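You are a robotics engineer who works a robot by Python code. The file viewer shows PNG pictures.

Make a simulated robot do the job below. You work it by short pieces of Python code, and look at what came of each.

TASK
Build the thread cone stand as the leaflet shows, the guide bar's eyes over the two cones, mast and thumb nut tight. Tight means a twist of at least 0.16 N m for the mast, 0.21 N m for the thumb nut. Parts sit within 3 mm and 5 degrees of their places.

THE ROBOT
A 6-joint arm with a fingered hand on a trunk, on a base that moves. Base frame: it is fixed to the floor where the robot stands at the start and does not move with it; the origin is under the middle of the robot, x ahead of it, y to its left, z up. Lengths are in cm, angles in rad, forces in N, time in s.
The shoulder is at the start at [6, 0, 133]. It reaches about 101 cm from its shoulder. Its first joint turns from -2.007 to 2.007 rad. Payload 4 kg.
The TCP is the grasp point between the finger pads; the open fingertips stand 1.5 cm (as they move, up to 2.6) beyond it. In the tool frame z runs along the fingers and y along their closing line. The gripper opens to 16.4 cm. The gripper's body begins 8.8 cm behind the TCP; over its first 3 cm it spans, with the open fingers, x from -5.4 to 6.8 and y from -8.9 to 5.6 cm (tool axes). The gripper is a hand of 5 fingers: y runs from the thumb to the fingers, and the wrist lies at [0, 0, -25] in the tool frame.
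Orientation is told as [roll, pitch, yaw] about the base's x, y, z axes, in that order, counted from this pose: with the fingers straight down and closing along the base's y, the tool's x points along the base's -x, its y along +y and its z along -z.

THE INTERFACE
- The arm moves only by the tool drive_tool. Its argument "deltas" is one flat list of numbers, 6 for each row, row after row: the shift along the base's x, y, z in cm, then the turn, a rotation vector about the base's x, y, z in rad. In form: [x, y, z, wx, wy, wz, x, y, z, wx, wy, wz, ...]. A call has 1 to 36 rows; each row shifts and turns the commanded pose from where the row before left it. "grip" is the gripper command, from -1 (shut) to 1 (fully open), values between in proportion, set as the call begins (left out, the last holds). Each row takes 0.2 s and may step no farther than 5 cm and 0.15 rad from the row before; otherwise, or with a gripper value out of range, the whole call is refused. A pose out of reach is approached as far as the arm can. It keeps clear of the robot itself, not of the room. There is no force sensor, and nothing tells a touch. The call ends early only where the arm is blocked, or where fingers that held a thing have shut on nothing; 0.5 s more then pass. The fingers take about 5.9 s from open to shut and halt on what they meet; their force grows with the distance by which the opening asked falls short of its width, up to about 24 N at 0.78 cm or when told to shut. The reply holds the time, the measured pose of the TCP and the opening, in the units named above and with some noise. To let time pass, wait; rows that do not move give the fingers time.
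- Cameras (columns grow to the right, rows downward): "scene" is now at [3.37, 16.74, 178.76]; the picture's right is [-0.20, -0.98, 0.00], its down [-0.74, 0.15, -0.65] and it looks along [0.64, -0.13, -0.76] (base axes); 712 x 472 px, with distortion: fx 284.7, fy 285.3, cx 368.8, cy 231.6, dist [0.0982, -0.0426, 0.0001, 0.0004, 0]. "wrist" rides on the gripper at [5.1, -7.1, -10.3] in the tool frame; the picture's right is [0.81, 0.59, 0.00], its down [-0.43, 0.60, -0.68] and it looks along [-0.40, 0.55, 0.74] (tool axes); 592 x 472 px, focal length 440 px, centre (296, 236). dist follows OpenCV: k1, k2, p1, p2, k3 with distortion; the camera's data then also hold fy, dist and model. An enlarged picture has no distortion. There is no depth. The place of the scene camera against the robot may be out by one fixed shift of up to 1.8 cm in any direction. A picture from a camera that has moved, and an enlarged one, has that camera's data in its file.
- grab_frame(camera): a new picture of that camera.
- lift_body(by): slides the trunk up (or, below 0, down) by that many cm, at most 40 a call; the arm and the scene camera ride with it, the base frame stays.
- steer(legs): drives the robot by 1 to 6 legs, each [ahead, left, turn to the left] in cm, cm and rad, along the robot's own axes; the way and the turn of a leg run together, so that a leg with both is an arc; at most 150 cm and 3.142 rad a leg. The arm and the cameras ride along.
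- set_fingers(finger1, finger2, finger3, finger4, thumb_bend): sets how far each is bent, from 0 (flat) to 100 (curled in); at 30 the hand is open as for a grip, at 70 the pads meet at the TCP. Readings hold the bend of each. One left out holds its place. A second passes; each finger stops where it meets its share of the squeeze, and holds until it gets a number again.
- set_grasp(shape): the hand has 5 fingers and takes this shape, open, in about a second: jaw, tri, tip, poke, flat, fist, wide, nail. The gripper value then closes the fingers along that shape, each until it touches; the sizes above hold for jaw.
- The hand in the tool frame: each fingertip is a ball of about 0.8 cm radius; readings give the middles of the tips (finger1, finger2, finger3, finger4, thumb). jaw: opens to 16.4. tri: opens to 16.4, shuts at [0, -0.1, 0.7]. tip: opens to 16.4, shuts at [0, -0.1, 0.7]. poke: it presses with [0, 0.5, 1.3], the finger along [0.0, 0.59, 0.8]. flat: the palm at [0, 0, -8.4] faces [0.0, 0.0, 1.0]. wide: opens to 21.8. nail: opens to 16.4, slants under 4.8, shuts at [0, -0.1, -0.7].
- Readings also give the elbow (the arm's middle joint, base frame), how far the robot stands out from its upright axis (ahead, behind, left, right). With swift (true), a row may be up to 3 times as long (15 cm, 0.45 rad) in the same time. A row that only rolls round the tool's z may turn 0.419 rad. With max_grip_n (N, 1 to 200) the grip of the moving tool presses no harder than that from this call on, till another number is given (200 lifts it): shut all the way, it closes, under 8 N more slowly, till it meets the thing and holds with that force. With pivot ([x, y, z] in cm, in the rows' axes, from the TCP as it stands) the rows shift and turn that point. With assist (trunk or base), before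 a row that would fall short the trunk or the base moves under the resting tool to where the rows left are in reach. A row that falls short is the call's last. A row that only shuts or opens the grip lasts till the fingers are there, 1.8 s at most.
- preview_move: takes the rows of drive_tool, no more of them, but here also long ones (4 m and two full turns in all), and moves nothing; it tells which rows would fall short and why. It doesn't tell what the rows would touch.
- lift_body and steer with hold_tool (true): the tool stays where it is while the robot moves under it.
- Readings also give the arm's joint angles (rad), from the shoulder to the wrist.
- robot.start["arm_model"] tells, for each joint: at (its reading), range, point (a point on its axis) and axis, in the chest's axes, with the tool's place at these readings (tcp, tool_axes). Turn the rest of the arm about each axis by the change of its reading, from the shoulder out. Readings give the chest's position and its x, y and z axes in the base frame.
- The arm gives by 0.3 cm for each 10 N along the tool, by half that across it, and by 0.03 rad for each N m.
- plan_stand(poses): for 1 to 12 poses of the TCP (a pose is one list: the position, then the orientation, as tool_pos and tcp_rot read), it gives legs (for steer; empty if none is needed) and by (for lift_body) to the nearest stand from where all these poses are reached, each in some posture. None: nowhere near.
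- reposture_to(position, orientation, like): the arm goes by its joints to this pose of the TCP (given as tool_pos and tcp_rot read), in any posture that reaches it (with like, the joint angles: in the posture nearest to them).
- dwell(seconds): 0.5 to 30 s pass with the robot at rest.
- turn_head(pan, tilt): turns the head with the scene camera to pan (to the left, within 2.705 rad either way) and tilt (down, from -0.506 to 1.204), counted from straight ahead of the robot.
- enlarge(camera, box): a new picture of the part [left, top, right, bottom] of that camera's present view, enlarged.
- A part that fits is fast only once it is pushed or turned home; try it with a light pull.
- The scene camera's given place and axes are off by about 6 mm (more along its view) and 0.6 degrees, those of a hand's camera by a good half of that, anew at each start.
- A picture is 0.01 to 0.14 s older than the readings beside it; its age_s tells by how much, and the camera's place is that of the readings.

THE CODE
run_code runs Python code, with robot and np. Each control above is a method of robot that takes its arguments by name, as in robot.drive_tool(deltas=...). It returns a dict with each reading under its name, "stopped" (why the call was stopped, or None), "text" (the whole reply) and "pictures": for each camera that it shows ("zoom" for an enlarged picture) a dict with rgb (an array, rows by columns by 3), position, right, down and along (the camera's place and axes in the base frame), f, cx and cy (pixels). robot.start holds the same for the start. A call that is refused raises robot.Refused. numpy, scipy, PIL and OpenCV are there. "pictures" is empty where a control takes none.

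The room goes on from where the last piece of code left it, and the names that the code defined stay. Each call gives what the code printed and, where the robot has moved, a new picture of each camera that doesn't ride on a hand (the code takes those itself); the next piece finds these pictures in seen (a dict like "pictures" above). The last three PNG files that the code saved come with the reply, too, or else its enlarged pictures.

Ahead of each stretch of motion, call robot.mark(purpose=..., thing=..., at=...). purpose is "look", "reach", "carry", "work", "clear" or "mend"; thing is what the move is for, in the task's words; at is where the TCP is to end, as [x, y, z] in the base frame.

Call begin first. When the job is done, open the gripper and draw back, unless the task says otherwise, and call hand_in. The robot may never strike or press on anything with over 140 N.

Request:
begin()

```text
The code runs in /workdir/runs/start0.
clock: 0.0
tool_pos: [46.56, -19.16, 101.33]
tcp_rot: [0.0, 0.002, -0.002]
grip_width: 16.4
shape: jaw
bend: [30.0, 30.0, 30.0, 30.0, 30.0]
fingertips: [[8.45, -2.75, 0.7], [5.29, 7.3, 0.77], [-5.28, 7.36, 0.69], [-8.49, -2.82, 0.72], [0.07, -9.0, 0.66]]
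joint angles: [0.443, 0.579, 0.0, 2.079, 0.0, 0.483, -2.014]
elbow: [26.27, -9.72, 160.2]
trunk travel left (down, up): [-85.8, 13.2]
robot x, y, heading: [0.24, 0.14, 0.004]
stands out: [56.3, 30.8, 30.8, 30.8]
chest position: [0.16, 0.06, 132.94]
chest axes: [[1.0, 0.0, -0.0013], [0.0, 1.0, -0.0001], [0.0013, 0.0001, 1.0]]
head pan, tilt: [-0.197, 0.86]
at 0 s; pictures: scene
```

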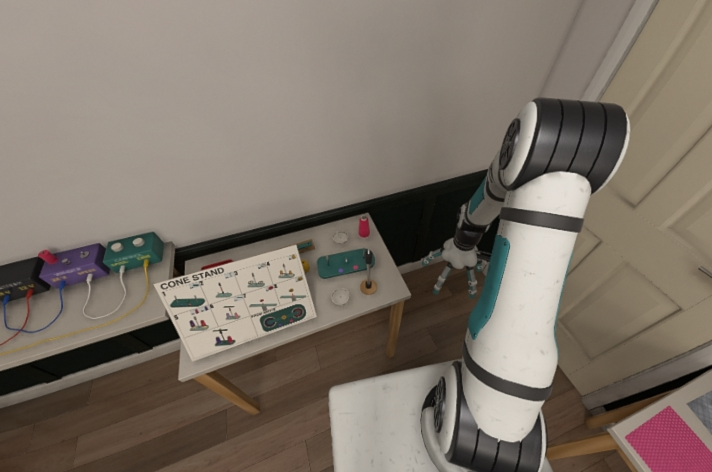

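```python
from PIL import Image
import json
def save(p,name):
    Image.fromarray(np.asarray(p['rgb']).astype('uint8')).save(name)
print({k:v for k,v in robot.start.items() if k not in('pictures','text')})
r=robot.enlarge(camera='scene',box=[150,240,325,365]); p=r['pictures']['zoom']; save(p,'a.png'); print(r['text']); print({k:v for k,v in p.items() if k!='rgb'},p['rgb'].shape)
r=robot.enlarge(camera='scene',box=[285,205,415,315]); p=r['pictures']['zoom']; save(p,'b.png')
r=robot.grab_frame(camera='wrist'); save(r['pictures']['wrist'],'c.png')
```

```text
{'stopped': None, 'clock': 0.0, 'tool_pos': [46.56, -19.16, 101.33], 'tcp_rot': [0.0, 0.002, -0.002], 'grip_width': 16.4, 'shape': 'jaw', 'bend': [30.0, 30.0, 30.0, 30.0, 30.0], 'fingertips': [[8.45, -2.75, 0.7], [5.29, 7.3, 0.77], [-5.28, 7.36, 0.69], [-8.49, -2.82, 0.72], [0.07, -9.0, 0.66]], 'joint angles': [0.443, 0.579, 0.0, 2.079, 0.0, 0.483, -2.014], 'elbow': [26.27, -9.72, 160.2], 'trunk travel left (down, up)': [-85.8, 13.2], 'robot x, y, heading': [0.24, 0.14, 0.004], 'stands out': [56.3, 30.8, 30.8, 30.8], 'chest position': [0.16, 0.06, 132.94], 'chest axes': [[1.0, 0.0, -0.0013], [0.0, 1.0, -0.0001], [0.0013, 0.0001, 1.0]], 'head pan, tilt': [-0.197, 0.86], 'arm_model': {'at': [0.44401, 0.57945, 0.0, 2.07886, 0.00017, 0.48293, -2.01498], 'range': [[-1.95477, 1.95477], [-0.31416, 2.70526], [0.0, 0.0], [0.03491, 2.56563], [-2.86234, 2.86234], [-1.41372, 1.41372], [-3.00197, 3.00197]], 'point': [[5.84, -0.01, -9.96], [5.82, -0.01, 0.04], [11.05, -2.5, 8.9], [26.17, -9.7, 27.45], [34.73, -13.77, 17.82], [46.3, -19.25, -6.5], [46.31, -19.25, -13.5]], 'axis': [[0.0013, 0.0001, -1.0], [0.4295, 0.9031, 0.0006], [0.0, 0.0, 0.0], [0.4295, 0.9031, 0.0006], [0.4208, -0.1995, -0.8849], [0.4296, 0.903, 0.0007], [0.0016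, 0.0, -1.0]], 'slides': [False, False, False, False, False, False, False], 'tcp': [46.34, -19.25, -31.51], 'tool_axes': [[-1.0, 0.0, -0.0016], [0.0, 1.0, 0.0], [0.0016, 0.0, -1.0]]}}
3.88 times; it has an f, cx and cy of its own
{'position': array([  3.37,  16.74, 178.76]), 'right': array([-1.952e-01, -9.808e-01,  3.000e-04]), 'down': array([-0.7446,  0.148 , -0.6508]), 'along': array([ 0.6383, -0.1273, -0.7592]), 'f': 1103.9, 'cx': 847.1, 'cy': -31.2, 'age_s': 0.044} (475, 712, 3)
at 0 s; pictures: a.png, b.png, c.png
```

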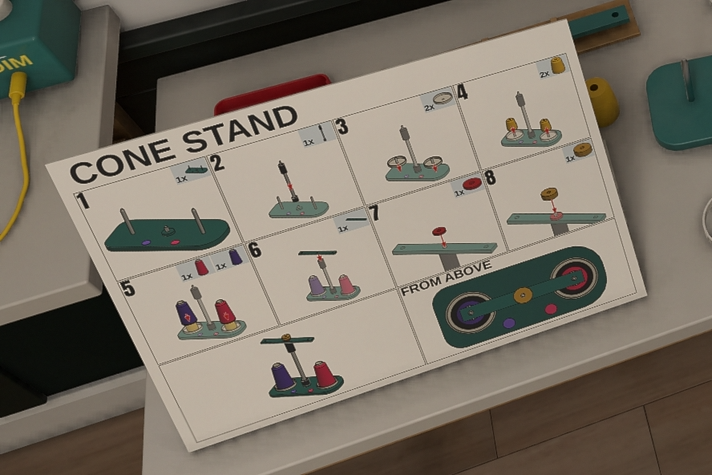

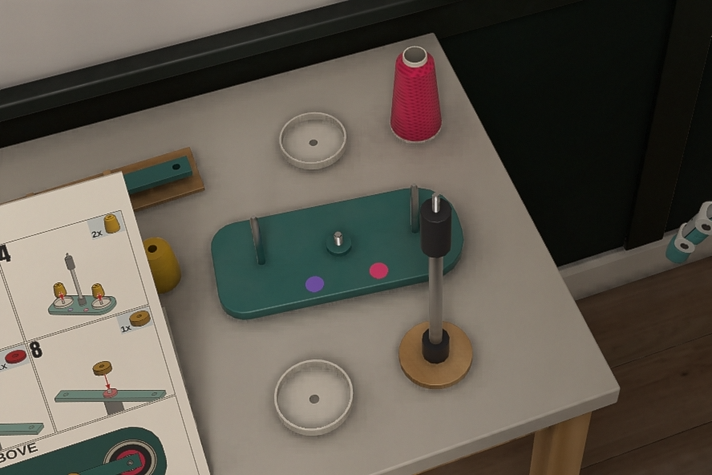

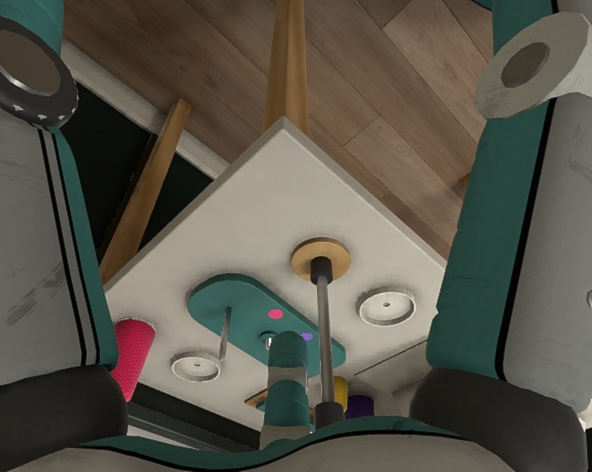

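```python
def zoom(box,name,cam='scene'):
    r=robot.enlarge(camera=cam,box=box); p=r['pictures']['zoom']; save(p,name); return p
p=zoom([155,255,245,320],'a.png')
p=zoom([225,243,315,308],'b.png')
p=zoom([170,300,260,365],'c.png')
```

```text
at 0 s; pictures: a.png, b.png, c.png
```

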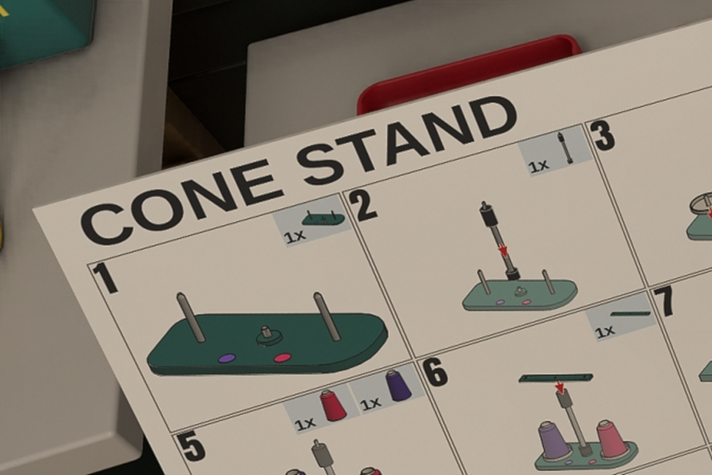

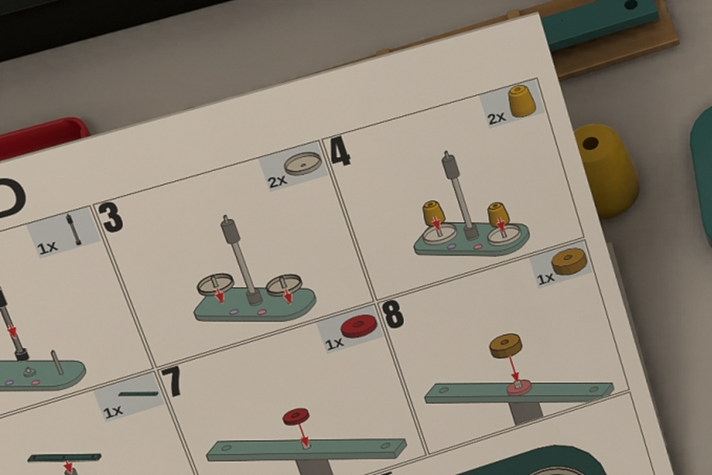

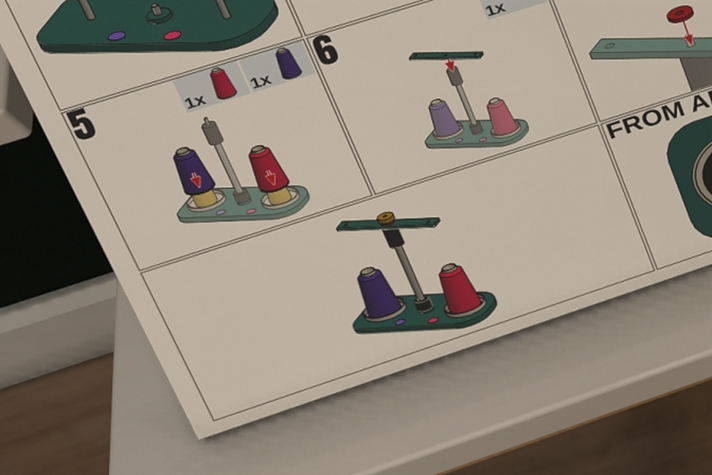

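```python
p=zoom([240,280,320,340],'a.png')
p=zoom([275,225,365,290],'b.png')
p=zoom([320,240,400,315],'c.png')
```

```text
at 0 s; pictures: a.png, b.png, c.png
```

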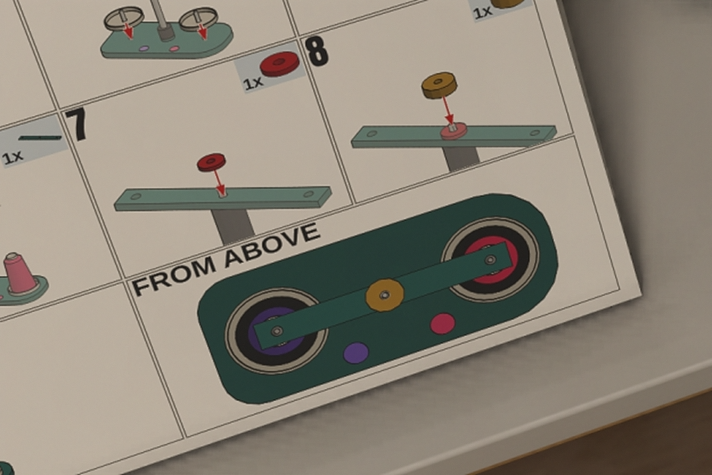

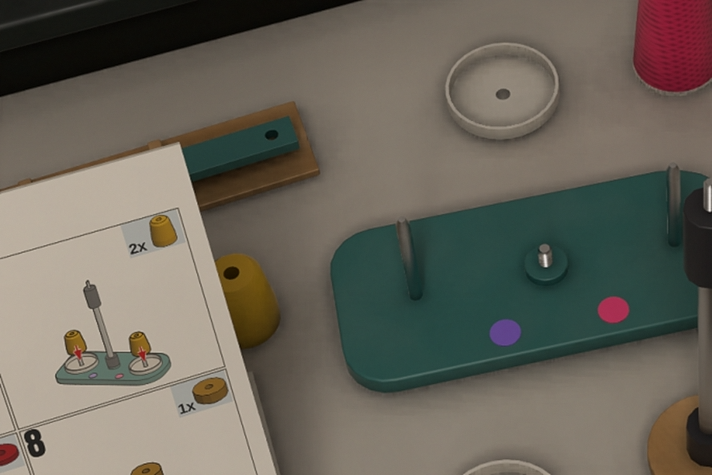

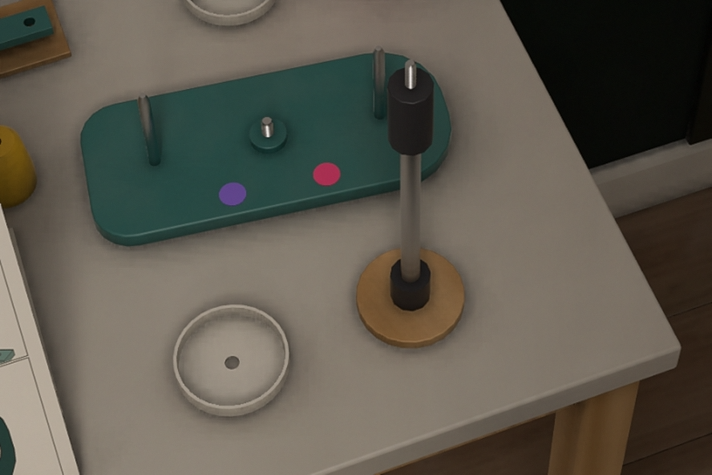

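```python
import cv2
from scipy.spatial.transform import Rotation as Rot
def ray(p,u,v):
    if 'dist' in p and p['dist'] is not None:
        K=np.array([[p['f'],0,p['cx']],[0,p.get('fy',p['f']),p['cy']],[0,0,1]])
        x,y=cv2.undistortPoints(np.array([[[u,v]]],float),K,np.array(p['dist'],float))[0,0]
    else:
        x=(u-p['cx'])/p['f']; y=(v-p['cy'])/p['f']
    d=np.array(p['right'])*x+np.array(p['down'])*y+np.array(p['along'])
    return np.array(p['position'],float),d/np.linalg.norm(d)
def onz(p,u,v,z):
    o,d=ray(p,u,v); return o+d*(z-o[2])/d[2]
def tri(*obs):
    A=np.zeros((3,3));b=np.zeros(3);rs=[ray(*o) for o in obs]
    for o,d in rs:
        M=np.eye(3)-np.outer(d,d);A+=M;b+=M@o
    X=np.linalg.solve(A,b)
    return X,[round(float(np.linalg.norm(np.cross(X-o,d))),2) for o,d in rs]
def proj(p,X):
    X=np.asarray(X,float)
    q=X-np.array(p['position']); x=q@np.array(p['right']);y=q@np.array(p['down']);z=q@np.array(p['along'])
    x=x/z;y=y/z
    if 'dist' in p and p['dist'] is not None:
        k1,k2,p1,p2,k3=p['dist'];r2=x*x+y*y;k=1+k1*r2+k2*r2**2+k3*r2**3
        x,y=x*k+2*p1*x*y+p2*(r2+2*x*x),y*k+p1*(r2+2*y*y)+2*p2*x*y
    return np.stack([p['f']*x+p['cx'],p.get('fy',p['f'])*y+p['cy']],-1)
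np.set_printoptions(precision=3,suppress=True)
S0=zoom([285,205,415,315],'a.png')
W0=zoom([150,200,450,440],'b.png','wrist')
W0f=robot.grab_frame(camera='wrist')['pictures']['wrist']
S0f=robot.grab_frame(camera='scene')['pictures']['scene']
print({k:v for k,v in W0f.items() if k!='rgb'});print({k:v for k,v in S0f.items() if k!='rgb'})
print('corner',tri((S0,619,388),(W0f,284,128)))
print('red dot',tri((S0,378.5,270.5),(W0f,275.5,314)))
print('dish near',tri((S0,314,399),(W0f,386,304.5)))
print('dish far',tri((S0,313,142.5),(W0f,197.5,364.5)))
```

```text
{'position': array([ 41.5 , -26.39, 111.55]), 'right': array([-0.809,  0.588, -0.   ]), 'down': array([0.432, 0.595, 0.677]), 'along': array([ 0.398,  0.548, -0.736]), 'f': 439.9, 'cx': 296.0, 'cy': 236.0, 'age_s': 0.029}
{'position': array([  3.37,  16.74, 178.76]), 'right': array([-0.195, -0.981,  0.   ]), 'down': array([-0.745,  0.148, -0.651]), 'along': array([ 0.638, -0.127, -0.759]), 'f': 284.7, 'cx': 368.8, 'cy': 231.6, 'fy': 285.3, 'dist': array([ 0.098, -0.043,  0.   ,  0.   ,  0.   ]), 'model': 'radial', 'age_s': 0.044}
corner (array([ 54.381, -10.742,  75.094]), [0.18, 0.18])
red dot (array([70.627,  9.122, 76.642]), [0.05, 0.05])
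dish near (array([58.709, 17.147, 75.5  ]), [0.05, 0.05])
dish far (array([88.98 , 13.255, 75.428]), [0.06, 0.06])
at 0 s; pictures: a.png, b.png
```

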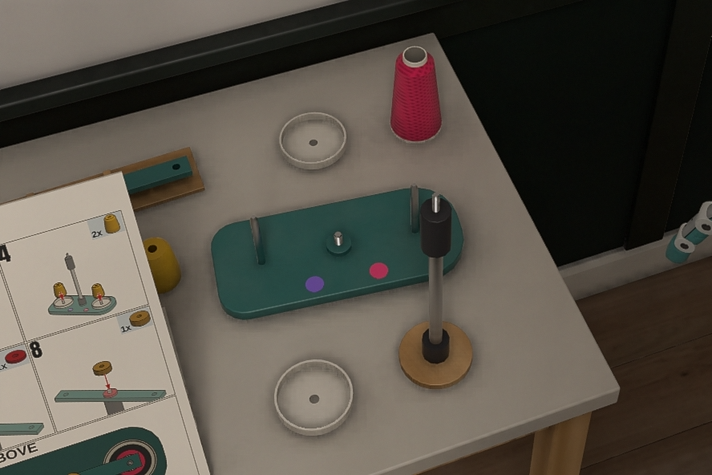

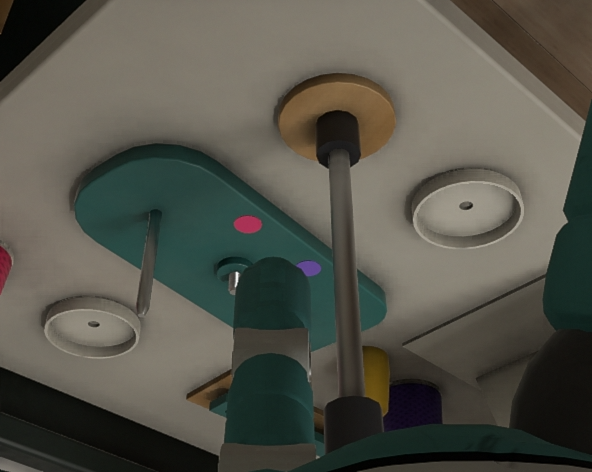

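```python
print('table corners',onz(S0,619,388,75.1),onz(S0,432,34,75.1),onz(S0f,179,378,75.1),onz(S0f,185,260,75.1))
print('stud top',tri((S0,338,233),(W0,235,292)))
print('spindle R base',tri((S0,415,232),(W0,155,214)),'top',tri((S0,415,186),(W0,143,316)))
print('spindle L base',onz(S0,261,262,76.6))
print('purple',onz(S0,314.5,284,76.6))
print('mast foot top',tri((S0,436,337),(W0,338,148)))
print('mast holder',tri((S0,436,352),(W0,337,120)))
print('mast grip bottom',tri((S0,436,246),(W0,352,412)))
print('cone',onz(S0,416,125,75.1))
print('yellow',onz(S0,160,275,75.1))
print('bar end',onz(S0,176,167,77))
print('red tray', onz(S0f,218,263,77))
# mast top
o,d=ray(S0,436,196)
for z in range(90,110,2): print(z,onz(S0,436,196,z))
for z in (78,85,90,95,100): print('leaflet top',z,onz(S0f,297,245,z),onz(S0f,153,284,z))
print('leaflet bottom',onz(S0f,317,317,76),onz(S0f,192,361,76))
print('wrist leaflet', onz(W0,403,344,75.3), onz(W0,545,277,75.3),onz(W0,376,355,75.1),onz(W0,410,395,75.1))
```

```text
table corners [ 54.576 -10.725  75.1  ] [102.886  -2.555  75.1  ] [41.551 71.615 75.1  ] [90.199 79.867 75.1  ]
stud top (array([74.306, 12.473, 78.67 ]), [0.13, 0.13])
spindle R base (array([74.659,  4.726, 76.604]), [0.1, 0.1]) top (array([74.496,  4.662, 84.225]), [0.01, 0.01])
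spindle L base [73.957 20.305 76.6  ]
purple [70.389 15.471 76.6  ]
mast foot top (array([61.157,  5.215, 78.062]), [0.27, 0.27])
mast holder (array([61.042,  5.254, 75.747]), [0.16, 0.16])
mast grip bottom (array([61.007,  5.29 , 93.567]), [0.02, 0.02])
cone [89.591  1.843 75.1  ]
yellow [75.407 30.345 75.1  ]
bar end [87.257 27.752 77.   ]
red tray [84.268 65.354 77.   ]
90 [68.692  3.763 90.   ]
92 [67.22   4.056 92.   ]
94 [65.748  4.348 94.   ]
96 [64.276  4.641 96.   ]
98 [62.805  4.933 98.   ]
100 [ 61.333   5.225 100.   ]
102 [ 59.861   5.518 102.   ]
104 [ 58.389   5.81  104.   ]
106 [ 56.917   6.103 106.   ]
108 [ 55.445   6.395 108.   ]
leaflet top 78 [86.627 32.755 78.   ] [78.191 87.402 78.   ]
leaflet top 85 [80.843 31.642 85.   ] [72.993 82.493 85.   ]
leaflet top 90 [76.711 30.848 90.   ] [69.28  78.987 90.   ]
leaflet top 95 [72.58  30.053 95.   ] [65.567 75.48  95.   ]
leaflet top 100 [ 68.448  29.258 100.   ] [ 61.854  71.974 100.   ]
leaflet bottom [52.272 26.785 76.   ] [45.766 68.243 76.   ]
wrist leaflet [71.179 30.138 75.3  ] [57.975 28.155 75.3  ] [74.027 30.638 75.1  ] [75.248 38.172 75.1  ]
at 0 s; pictures: none, as the robot has not moved
```

```python
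for n,(u,v) in dict(skirt1=(400,267),skirt2=(430,260),skirtL=(170,345),skirtLL=(0,400),door1=(553,362),door2=(583,410),door3=(700,372),legFR=(391,357),legFL=(256,412)).items(): print(n,onz(S0f,u,v,0))
print('other table',onz(S0f,610,430,75),onz(S0f,712,372,75))
p=zoom([300,350,420,446],'a.png','wrist'); W0b=p
p=zoom([170,225,320,300],'b.png')
p=zoom([380,200,712,472],'c.png')
```

```text
skirt1 [115.101 -29.279   0.   ]
skirt2 [116.861 -53.219   0.   ]
skirtL [ 89.481 120.734   0.   ]
skirtLL [ 75.646 204.656   0.   ]
door1 [ 36.072 -98.071   0.   ]
door2 [ 12.292 -98.697   0.   ]
door3 [  16.072 -175.051    0.   ]
legFR [55.214 -7.052  0.   ]
legFL [43.555 68.871  0.   ]
other table [  2.687 -54.554  75.   ] [  9.834 -98.592  75.   ]
at 0 s; pictures: a.png, b.png, c.png
```

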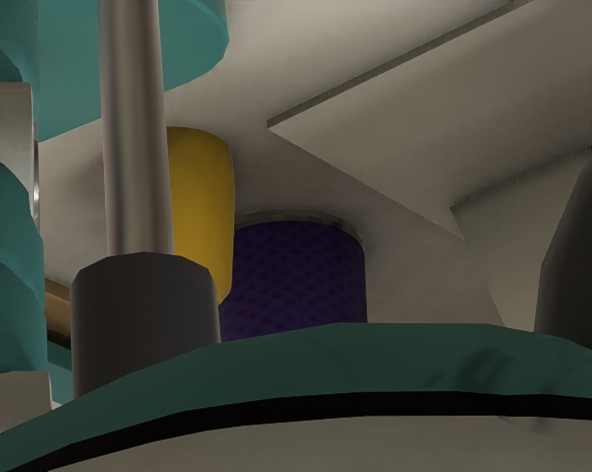

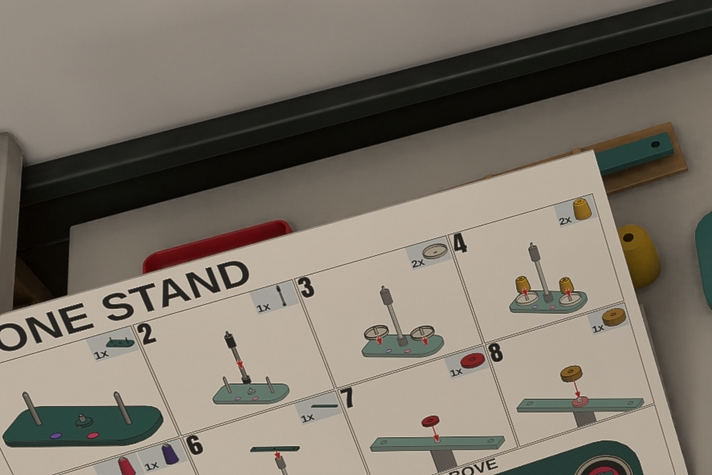

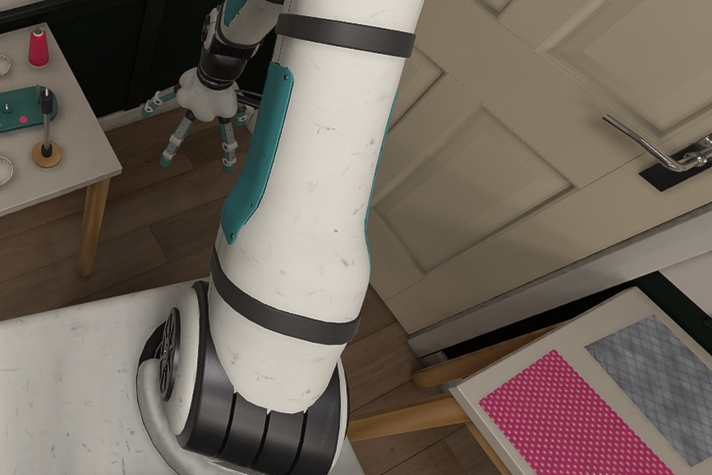

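```python
from scipy.optimize import least_squares
L0=zoom([150,240,325,365],'a.png')
uv=np.array([[46,164],[568,19],[647,296],[189,451]],float)
def lf(x):
    c=np.array([x[0],x[1],76.0]);yaw,tilt,w,h=x[2:6]
    t=np.array([-np.sin(yaw),np.cos(yaw),0]);n=np.array([np.cos(yaw),np.sin(yaw),0]);u=n*np.cos(tilt)+np.array([0,0,1])*np.sin(tilt)
    return np.array([c+t*w+u*h,c+u*h,c,c+t*w])
s=least_squares(lambda x:(proj(L0,lf(x))-uv).ravel(),[52,27,.15,1,42,30]);print(s.x,s.fun,lf(s.x))
p=zoom([420,0,540,90],'b.png','wrist')
print(onz(W0f,472,0,5),onz(W0f,492,10,5),onz(W0f,472,0,25),onz(W0f,492,10,25))
print('chest box',onz(S0f,331,388,122),onz(S0f,460,360,122),onz(S0f,555,472,122))
AM=robot.start['arm_model']
def fk(q):
    R=np.eye(3);t=np.zeros(3);pts=[]
    for i in range(7):
        a=np.array(AM['axis'][i]);p0=np.array(AM['point'][i]);pts.append(R@p0+t)
        if np.linalg.norm(a)<.5: continue
        Ri=Rot.from_rotvec(a/np.linalg.norm(a)*(q[i]-AM['at'][i])).as_matrix()
        t=t+R@(p0-Ri@p0);R=R@Ri
    return R@np.array(AM['tcp'])+t,R@np.array(AM['tool_axes']).T,np.array(pts)
print(fk(AM['at']))
print(robot.plan_stand(poses=[[61,5,104,0,0,0],[58.7,17,77,0,0,0],[89,13,77,0,0,0],[89.6,2,82,0,0,0],[86,37,78,0,0,0],[80,62,77,0,0,0]]))
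```

```text
[52.268 26.848  0.159  1.042 41.82  29.826] [-0.078 -0.4   -0.613  0.64   0.782 -0.316 -0.007  0.089] [[ 60.494  70.525 101.751]
 [ 67.126  29.235 101.751]
 [ 52.268  26.848  76.   ]
 [ 45.635  68.139  76.   ]]
[26.242 18.553  5.   ] [23.376 23.149  5.   ] [29.106 10.117 25.   ] [26.778 13.85  25.   ]
chest box [ 16.993  20.783 122.   ] [ 16.979  -3.289 122.   ] [ -0.017 -10.621 122.   ]
(array([ 46.34, -19.25, -31.51]), array([[-1.   ,  0.   ,  0.002],
       [ 0.   ,  1.   ,  0.   ],
       [-0.002,  0.   , -1.   ]]), array([[  5.84,  -0.01,  -9.96],
       [  5.82,  -0.01,   0.04],
       [ 11.05,  -2.5 ,   8.9 ],
       [ 26.17,  -9.7 ,  27.45],
       [ 34.73, -13.77,  17.82],
       [ 46.3 , -19.25,  -6.5 ],
       [ 46.31, -19.25, -13.5 ]]))
{'stopped': None, 'text': 'legs: [[37.5, 30.0, 0.0]]\nby: 0.0', 'legs': [[37.5, 30.0, 0.0]], 'by': 0.0, 'pictures': {}}
at 0 s; pictures: scene, a.png, b.png
```

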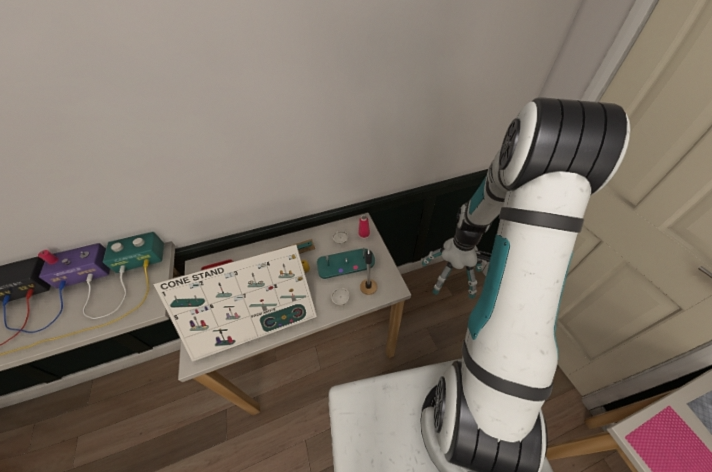

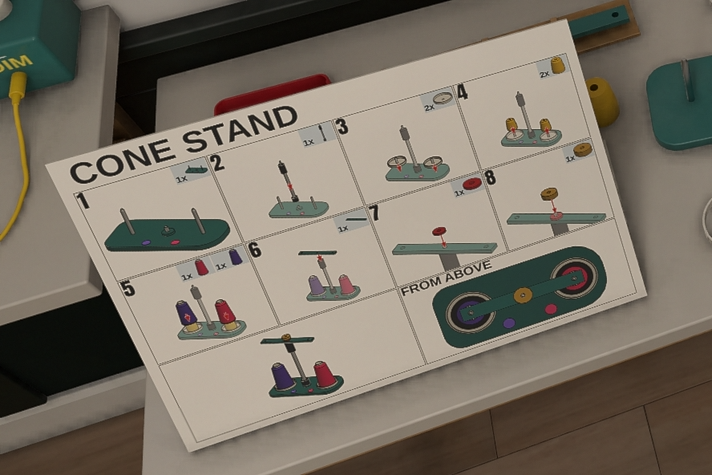

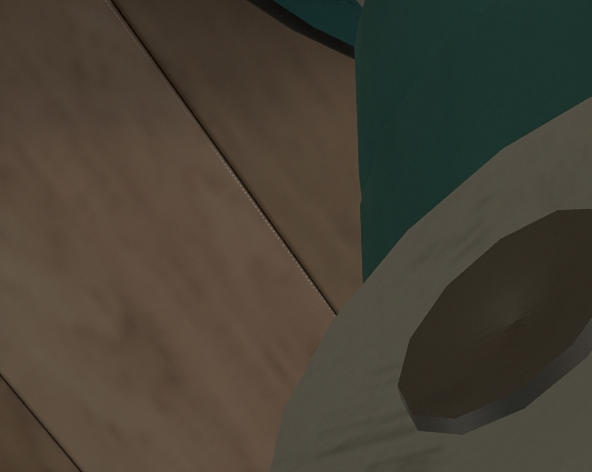

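```python
def leg(dx,dy,th):
    if abs(th)<1e-6: return [dx,dy,0]
    V=np.array([[np.sin(th),-(1-np.cos(th))],[1-np.cos(th),np.sin(th)]])/th
    a=np.linalg.solve(V,[dx,dy]);return [float(a[0]),float(a[1]),th]
robot.mark(purpose='reach',thing='mast',at=[64,-15,101.4])
r=robot.steer(legs=[leg(24,15,-0.25)]);print(r['text'])
robot.mark(purpose='look',thing='parts of the cone stand',at=[64,-15,101.4])
r=robot.turn_head(pan=0.15,tilt=1.12);print(r['text'])
Sf=robot.grab_frame(camera='scene')['pictures']['scene']
def zoomat(X,half,name=None,cam='scene',pf=None):
    # half: half width in px of the plain picture
    pf=pf or robot.grab_frame(camera=cam)['pictures'][cam]
    u,v=proj(pf,X);H,W=pf['rgb'].shape[:2];hv=half*H/W
    u=np.clip(u,half,W-half);v=np.clip(v,hv,H-hv)
    p=robot.enlarge(camera=cam,box=[float(u-half),float(v-hv),float(u+half),float(v+hv)])['pictures']['zoom']
    if name: save(p,name)
    return p
S1=zoomat([80,48,76],80,'a.png');S2=zoomat([75,12,80],70,'b.png')
```

```text
clock: 2.4
tool_pos: [64.35, -15.32, 101.3]
tcp_rot: [0.0, 0.001, -0.252]
grip_width: 16.4
shape: jaw
bend: [30.0, 30.0, 30.0, 30.0, 30.0]
fingertips: [[8.45, -2.75, 0.7], [5.29, 7.3, 0.77], [-5.28, 7.36, 0.69], [-8.49, -2.82, 0.72], [0.07, -9.0, 0.66]]
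joint angles: [0.443, 0.579, 0.0, 2.077, -0.002, 0.485, -2.012]
elbow: [47.04, -1.18, 160.42]
trunk travel left (down, up): [-85.8, 13.2]
robot x, y, heading: [23.96, 15.01, -0.254]
stands out: [56.3, 35.0, 31.8, 30.8]
chest position: [24.24, 14.95, 133.0]
chest axes: [[0.9681, -0.2507, -0.0016], [0.2507, 0.9681, -0.0002], [0.0016, -0.0002, 1.0]]
head pan, tilt: [-0.197, 0.86]
clock: 3.7
tool_pos: [64.3, -15.32, 101.32]
tcp_rot: [0.0, 0.001, -0.252]
grip_width: 16.4
shape: jaw
bend: [30.0, 30.0, 30.0, 30.0, 30.0]
fingertips: [[8.45, -2.75, 0.7], [5.29, 7.3, 0.77], [-5.28, 7.36, 0.69], [-8.49, -2.82, 0.72], [0.07, -9.0, 0.66]]
joint angles: [0.443, 0.579, 0.0, 2.079, -0.002, 0.485, -2.012]
elbow: [47.11, -1.1, 160.48]
trunk travel left (down, up): [-85.8, 13.2]
robot x, y, heading: [23.96, 15.01, -0.254]
stands out: [56.3, 35.0, 31.8, 30.8]
chest position: [24.2, 14.95, 133.01]
chest axes: [[0.9681, -0.2507, -0.0013], [0.2507, 0.9681, -0.0001], [0.0013, -0.0003, 1.0]]
head pan, tilt: [0.15, 1.121]
at 4 s; pictures: scene, a.png, b.png
```

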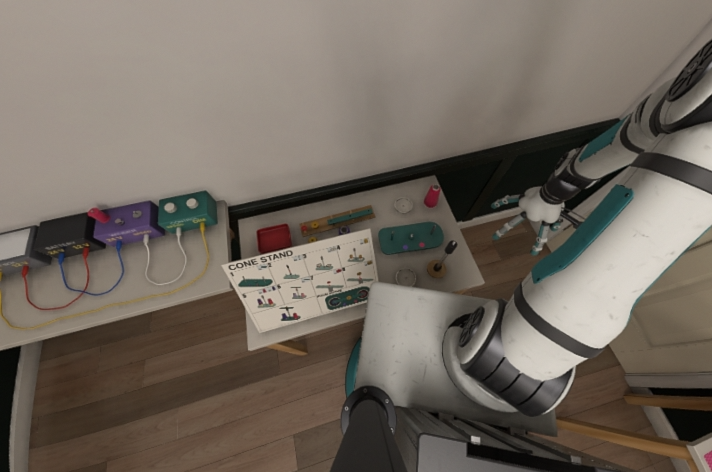

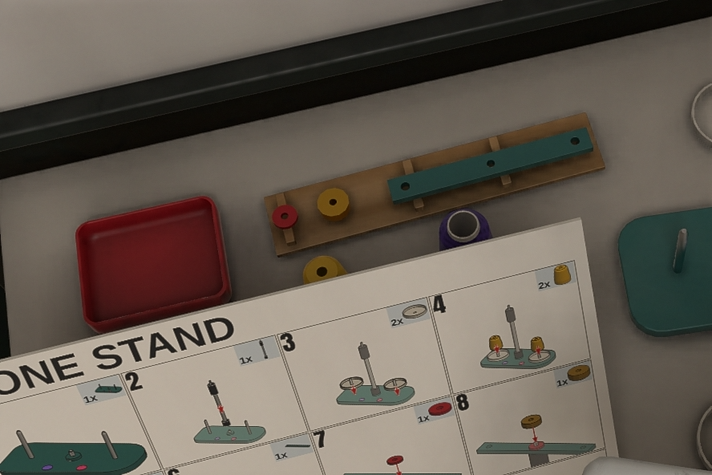

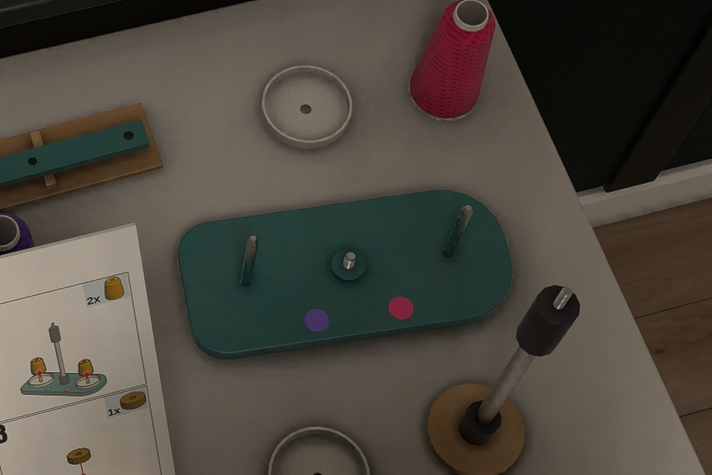

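```python
S3=zoomat([84,43,77],45,'a.png');S4=zoomat([68,10,82],48,'b.png')
W1f=robot.grab_frame(camera='wrist')['pictures']['wrist'];save(W1f,'c.png')
print({k:v for k,v in S3.items() if k!='rgb'})
```

```text
{'position': array([ 30.26,  33.67, 176.6 ]), 'right': array([-0.104, -0.995, -0.   ]), 'down': array([-0.896,  0.093, -0.434]), 'along': array([ 0.431, -0.045, -0.901]), 'f': 2266.7, 'cx': 652.9, 'cy': 319.3, 'age_s': 0.035}
at 4 s; pictures: a.png, b.png, c.png
```

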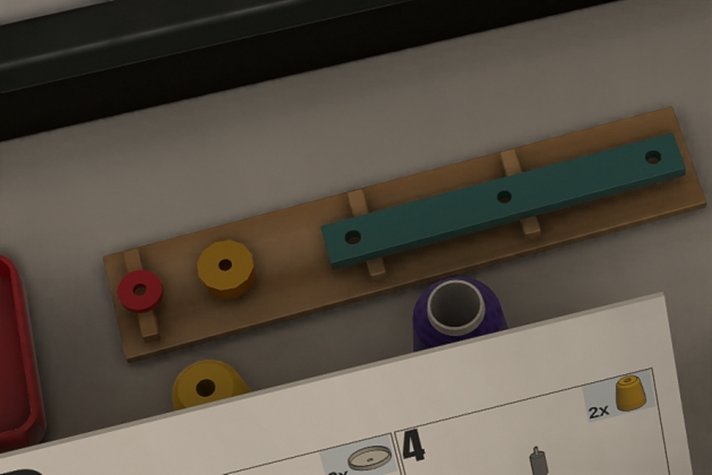

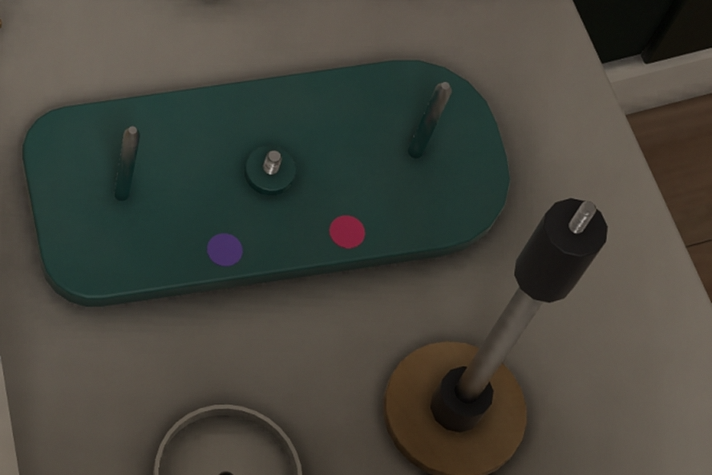

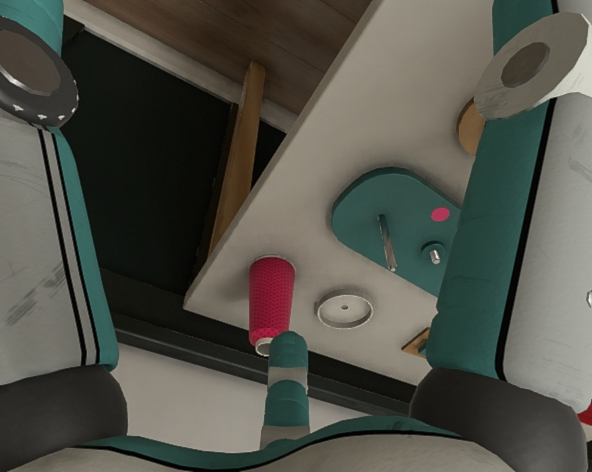

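```python
for i in range(4):
    r=robot.grab_frame(camera='wrist');p=r['pictures']['wrist'];print(p['position'],p['along'].tolist(),p['right'].tolist(),r.get('tool_pos'),list(r.keys()))
W1=zoom([290,185,470,335],'a.png','wrist')
W1b=zoom([210,240,380,375],'b.png','wrist')
print('mast top',tri((S0,436.5,197),(S4,588,207)))
print('mast grip top',tri((S0,436,210),(S4,578,228)))
print('stud top',tri((S0,338,233),(S4,274,156.5),(W0,235,292)))
print('red',tri((S0,378.5,270.5),(S4,347,231.5),(W0,248,224),(W1f,440,214.5)))
print('spL top',tri((S0,253,218.5),(S4,132.5,129.5)))
print('bar eye',tri((S0,176,167),(S3,653,157)))
print('cone top',tri((S0,415,54),(S2,471,13)))
```

```text
[ 57.68 -20.92 111.58] [0.5202, 0.4325, -0.7364] [-0.6366, 0.7712, 0.0033] None ['stopped', 'text', 'taken', 'pictures']
[ 57.68 -20.92 111.58] [0.5202, 0.4325, -0.7364] [-0.6366, 0.7712, 0.0033] None ['stopped', 'text', 'taken', 'pictures']
[ 57.68 -20.92 111.58] [0.5202, 0.4325, -0.7364] [-0.6366, 0.7712, 0.0033] None ['stopped', 'text', 'taken', 'pictures']
[ 57.68 -20.92 111.58] [0.5202, 0.4325, -0.7364] [-0.6366, 0.7712, 0.0033] None ['stopped', 'text', 'taken', 'pictures']
mast top (array([61.241,  5.247, 99.904]), [0.07, 0.07])
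mast grip top (array([60.921,  5.361, 98.604]), [0.08, 0.08])
stud top (array([74.299, 12.54 , 78.6  ]), [0.19, 0.13, 0.07])
red (array([70.594,  9.167, 76.622]), [0.1, 0.09, 0.04, 0.03])
spL top (array([74.016, 20.298, 83.784]), [0.02, 0.02])
bar eye (array([86.745, 27.745, 77.553]), [0.07, 0.07])
cone top (array([89.662,  1.887, 86.141]), [0.15, 0.15])
at 4 s; pictures: a.png, b.png
```

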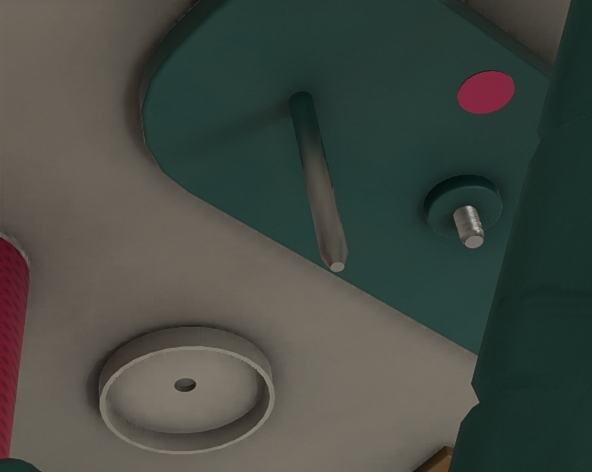

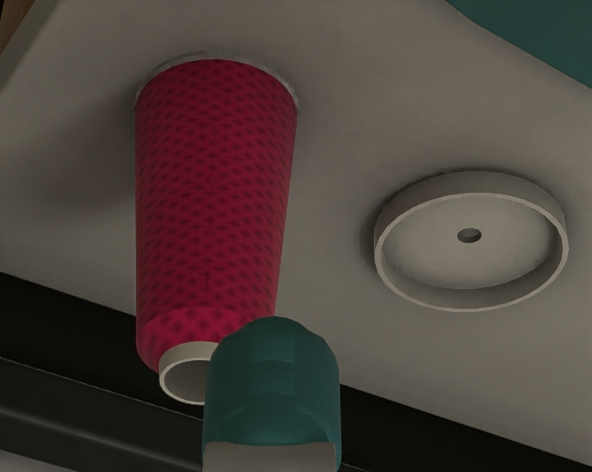

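```python
H1=zoomat([64.3,-15.3,112],80,'a.png')
for z in (0,8.4,13.5,18,25): print(z,proj(H1,[64.3,-15.3,101.3+z]))
print(H1['f'])
import pickle
VIEWS={}  # name -> (picture, camera, pose id)
OBS=[]    # (point, picture, cam, pose id, u, v, sigma)
def ob(pt,p,cam,pid,u,v,s=1.0): OBS.append((pt,p,cam,pid,u,v,s))
for pt,u,v in [('red',378.5,270.5),('pur',314.5,284),('stud',338,234),('dN',314,399),('dF',313,142.5),('spR',415,186),('spL',253,218.5),('mast',436.5,197),('eyeR',176,167),('coneR',415,54)]: ob(pt,S0,'s','s0',u,v,1.0)
for pt,u,v in [('red',347,231.5),('pur',224.5,249.5),('stud',274,156.5),('spR',445.5,86),('spL',132.5,129.5),('mast',588,207)]: ob(pt,S4,'s','s1',u,v)
for pt,u,v in [('dF',305.5,109),('coneR',471,13)]: ob(pt,S2,'s','s1',u,v)
ob('eyeR',S3,'s','s1',653,157)
for pt,u,v in [('red',248,224),('pur',308,268.5),('dN',466,205.5),('dF',94,324),('spR',143,316)]: ob(pt,W0,'w','w0',u,v)
for pt,u,v in [('red',486,92),('stud',474,241),('dF',185,384.5),('spR',337.5,266)]: ob(pt,W1,'w','w1',u,v)
```

```text
0 [274.28  323.477]
8.4 [342.062 258.636]
13.5 [390.114 212.669]
18 [437.866 166.989]
25 [524.521  84.095]
1296.1
at 4 s; pictures: a.png
```

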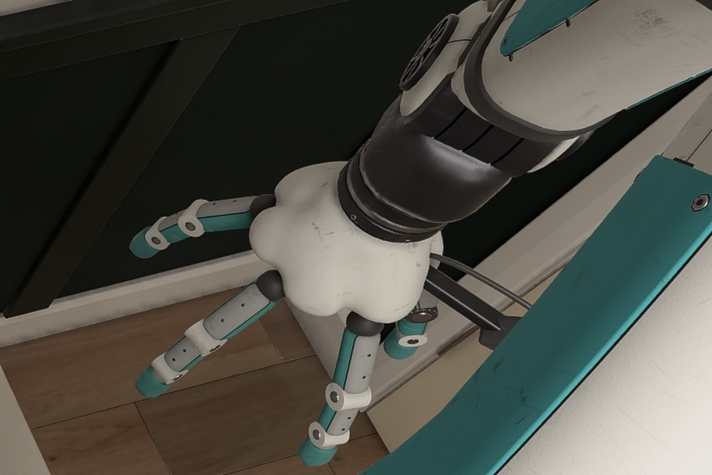

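```python
from scipy.interpolate import PchipInterpolator
R0=np.diag([-1.,1,-1])
LAST=r0=None
CMD=dict(p=np.array([64.32,-15.32,101.31]),R=Rot.from_euler('xyz',[0,0.001,-0.252]),yaw=-0.252)
def G(w): return float(np.clip(w/8.2-1,-1,1))
def show(r):
    print('t',r['clock'],'pos',r['tool_pos'],'rot',r['tcp_rot'],'w',r['grip_width'],'stopped',r['stopped'],'cmd',CMD['p'],CMD['R'].as_euler('xyz'));print('  q',r['joint angles'],'bend',r['bend'],'chest',r['chest position']);print('  tips',r['fingertips'])
def rows_to(wps,v=3.5,w=0.14,ease=True,nmin=1):
    # wps: list of [x,y,z,yaw(,tiltx,tilty)]; smooth path through them
    cur=list(CMD['p'])+[CMD['yaw']]+list((CMD['R']*Rot.from_euler('z',-CMD['yaw'])).as_rotvec()[:2])
    P=np.array([cur]+[list(x)+[0]*(6-len(x)) for x in wps],float)
    def cost(D): return np.maximum(np.linalg.norm(D[:,:3],axis=1)/v,np.linalg.norm(D[:,3:],axis=1)/w)
    s=np.r_[0,np.cumsum(cost(np.diff(P,axis=0))+1e-6)]
    f=PchipInterpolator(s,P);ss=np.linspace(0,s[-1],600);Q=f(ss);c=np.r_[0,np.cumsum(cost(np.diff(Q,axis=0))+1e-9)]
    n=max(nmin,int(np.ceil(c[-1]+(1.0 if ease and c[-1]>1.5 else 0))))
    st=np.ones(n)
    if ease and n>2 and c[-1]>1.5: st[0]=st[-1]=.5
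    t=np.r_[0,np.cumsum(st)]/st.sum()*c[-1]
    Q=f(np.interp(t,c,ss));rows=[];Rp=CMD['R']
    for a,b in zip(Q[:-1],Q[1:]):
        Rb=Rot.from_rotvec([b[4],b[5],0])*Rot.from_euler('z',b[3])
        rows.append(list(b[:3]-a[:3])+list((Rb*Rp.inv()).as_rotvec()));Rp=Rb
    return np.array(rows),Q[-1],Rp
def go(*wps,v=3.5,w=0.14,ease=True,nmin=1,quiet=False,check=True,**kw):
    global LAST
    rows,e,Re=rows_to(wps,v,w,ease,nmin)
    assert len(rows)<=36,len(rows)
    r=robot.drive_tool(deltas=[float(round(x,5)) for x in rows.ravel()],**kw)
    CMD.update(p=e[:3].copy(),R=Re,yaw=e[3]);LAST=r
    if not quiet or r['stopped']: show(r)
    if r['stopped']: print(r['text'])
    return r
def prev(*wps,**kw):
    rows,e,Re=rows_to(wps,**kw);print(len(rows),'rows',robot.preview_move(deltas=[float(x) for x in rows.ravel()])['text'])
def wf(name=None):
    p=robot.grab_frame(camera='wrist')['pictures']['wrist']
    if name: save(p,name)
    return p
wp=[[63.5,-10,104.2,0.1],[61.08,5.3,104.5,1.0]]
prev(*wp)
robot.mark(purpose='reach',thing='mast',at=[61.1,5.3,97.3])
r=go(*wp,v=2.5,w=0.11,grip=G(5.5));print(r['text'],r['pictures'].keys())
W2f=wf('a.png')
```

```text
10 rows every row is in reach
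fingertips at the last pose, as now bent (base frame): [[58.7, -3.3, 103.9], [52.0, 4.9, 103.9], [57.7, 13.8, 103.9], [67.9, 11.0, 103.9], [68.6, 0.5, 103.9]]
t 7.5 pos [60.98, 5.33, 104.48] rot [0.001, 0.0, 0.997] w 5.56 stopped None cmd [ 61.08   5.3  104.5 ] [0. 0. 1.]
  q [0.003, 0.283, 0.0, 2.478, 0.002, 0.382, -2.827] bend [57.0, 57.0, 57.0, 57.0, 56.0] chest [24.17, 15.07, 133.02]
  tips [[3.29, -1.08, 0.59], [2.01, 2.78, 0.65], [-2.03, 2.79, 0.65], [-3.28, -1.03, 0.61], [0.01, -3.53, 0.59]]
clock: 7.5
tool_pos: [60.98, 5.33, 104.48]
tcp_rot: [0.001, 0.0, 0.997]
grip_width: 5.56
shape: jaw
bend: [57.0, 57.0, 57.0, 57.0, 56.0]
fingertips: [[3.29, -1.08, 0.59], [2.01, 2.78, 0.65], [-2.03, 2.79, 0.65], [-3.28, -1.03, 0.61], [0.01, -3.53, 0.59]]
joint angles: [0.003, 0.283, 0.0, 2.478, 0.002, 0.382, -2.827]
elbow: [42.98, 10.28, 166.17]
joints allow a turn about the tool's z of: [5.76, -0.175]
trunk travel left (down, up): [-85.8, 13.2]
robot x, y, heading: [23.96, 15.01, -0.254]
stands out: [45.9, 35.0, 31.8, 30.8]
chest position: [24.17, 15.07, 133.02]
chest axes: [[0.9681, -0.2507, -0.0009], [0.2507, 0.9681, -0.0008], [0.0011, 0.0006, 1.0]]
head pan, tilt: [0.15, 1.121] dict_keys([])
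at 8 s; pictures: scene, a.png
```

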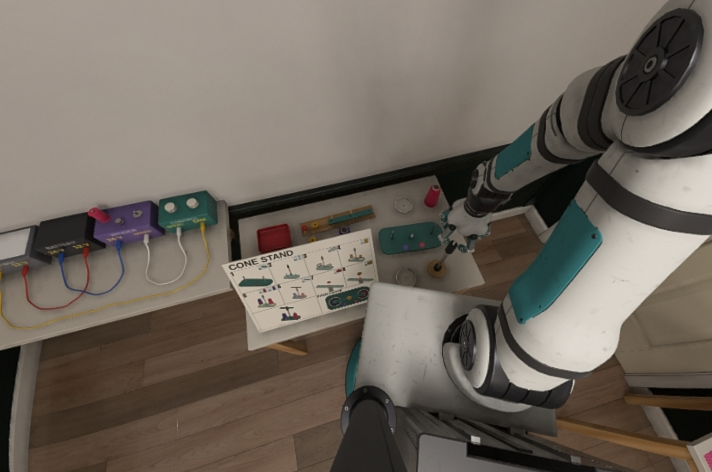

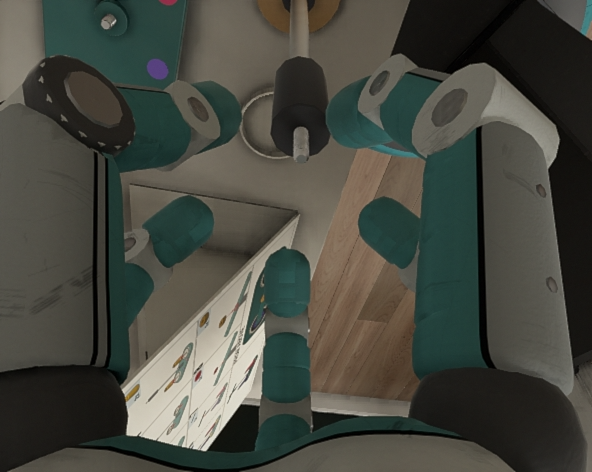

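```python
W2a=zoom([220,45,380,173],'a.png','wrist')
W2b=zoom([70,0,190,96],'b.png','wrist')
S5=zoomat([61,5.3,101],48,'c.png')
print(tri((S0,436.5,197),(S4,588,207),(W2f,301,158)))
```

```text
(array([ 60.833,   5.486, 100.672]), [0.2, 0.12, 0.1])
at 8 s; pictures: a.png, b.png, c.png
```

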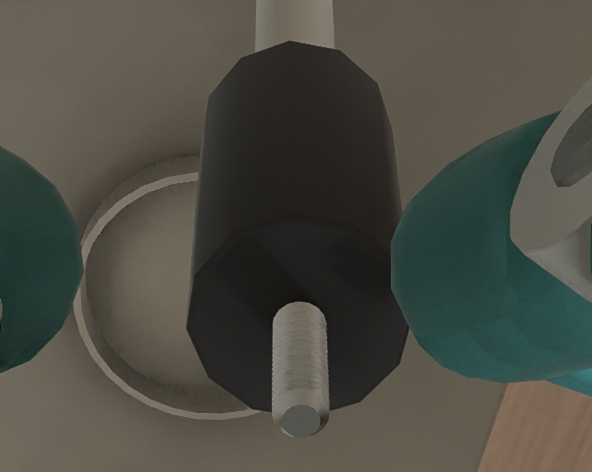

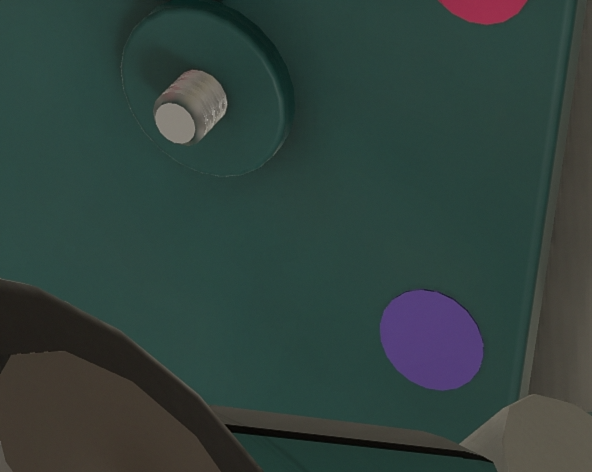

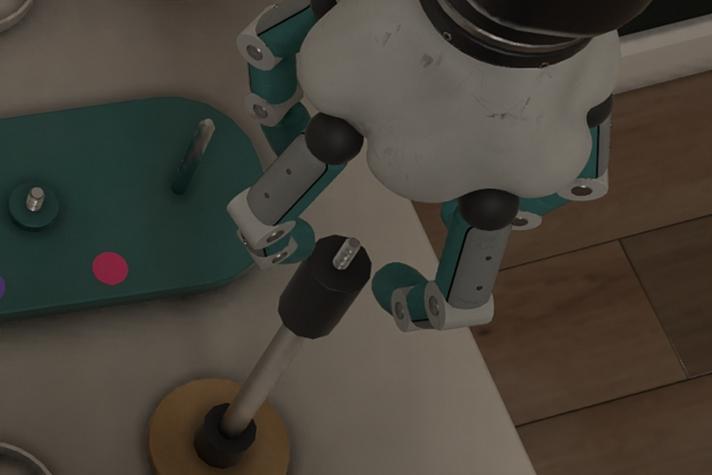

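```python
W2t=zoom([170,70,450,300],'a.png','wrist')
def toolT(r): return np.array(r['tool_pos']),Rot.from_euler('xyz',r['tcp_rot']).as_matrix()@R0
def camR(p): 
    M=np.array([p['right'],p['down'],p['along']]).T;U,_,Vt=np.linalg.svd(M);return U@Vt
t,R=toolT(LAST)
print(R.T@(W2f['position']-t),R.T@camR(W2f))
t0,R00=toolT(robot.start);print(R00.T@(W0f['position']-t0),R00.T@camR(W0f))
im=np.array(W2t['rgb']).copy()
for tp in LAST['fingertips']:
    X=t+R@np.array(tp);u,v=proj(W2t,X);d=(X-W2t['position'])@W2t['along'];print(u,v,d)
    cv2.circle(im,(int(u),int(v)),int(.8*W2t['f']/d),(255,255,0),1)
Image.fromarray(im).resize((im.shape[1]*2,im.shape[0]*2)).save('a.png')
READ2=LAST
```

```text
[  4.978  -7.172 -10.327] [[ 0.81  -0.432 -0.396]
 [ 0.586  0.596  0.549]
 [-0.001 -0.677  0.736]]
[  5.066  -7.24  -10.21 ] [[ 0.81  -0.43  -0.399]
 [ 0.586  0.596  0.549]
 [ 0.002 -0.678  0.735]]
431.65402575519795 113.65526692411404 12.048475981791416
477.05701930458804 327.3578127415692 14.718474086785298
275.74109918211855 425.54347769141543 16.32525308862257
76.85525995839726 329.9632473695787 14.694717754280699
124.3756492006172 109.61509770890021 12.003892806729255
at 8 s; pictures: a.png
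```

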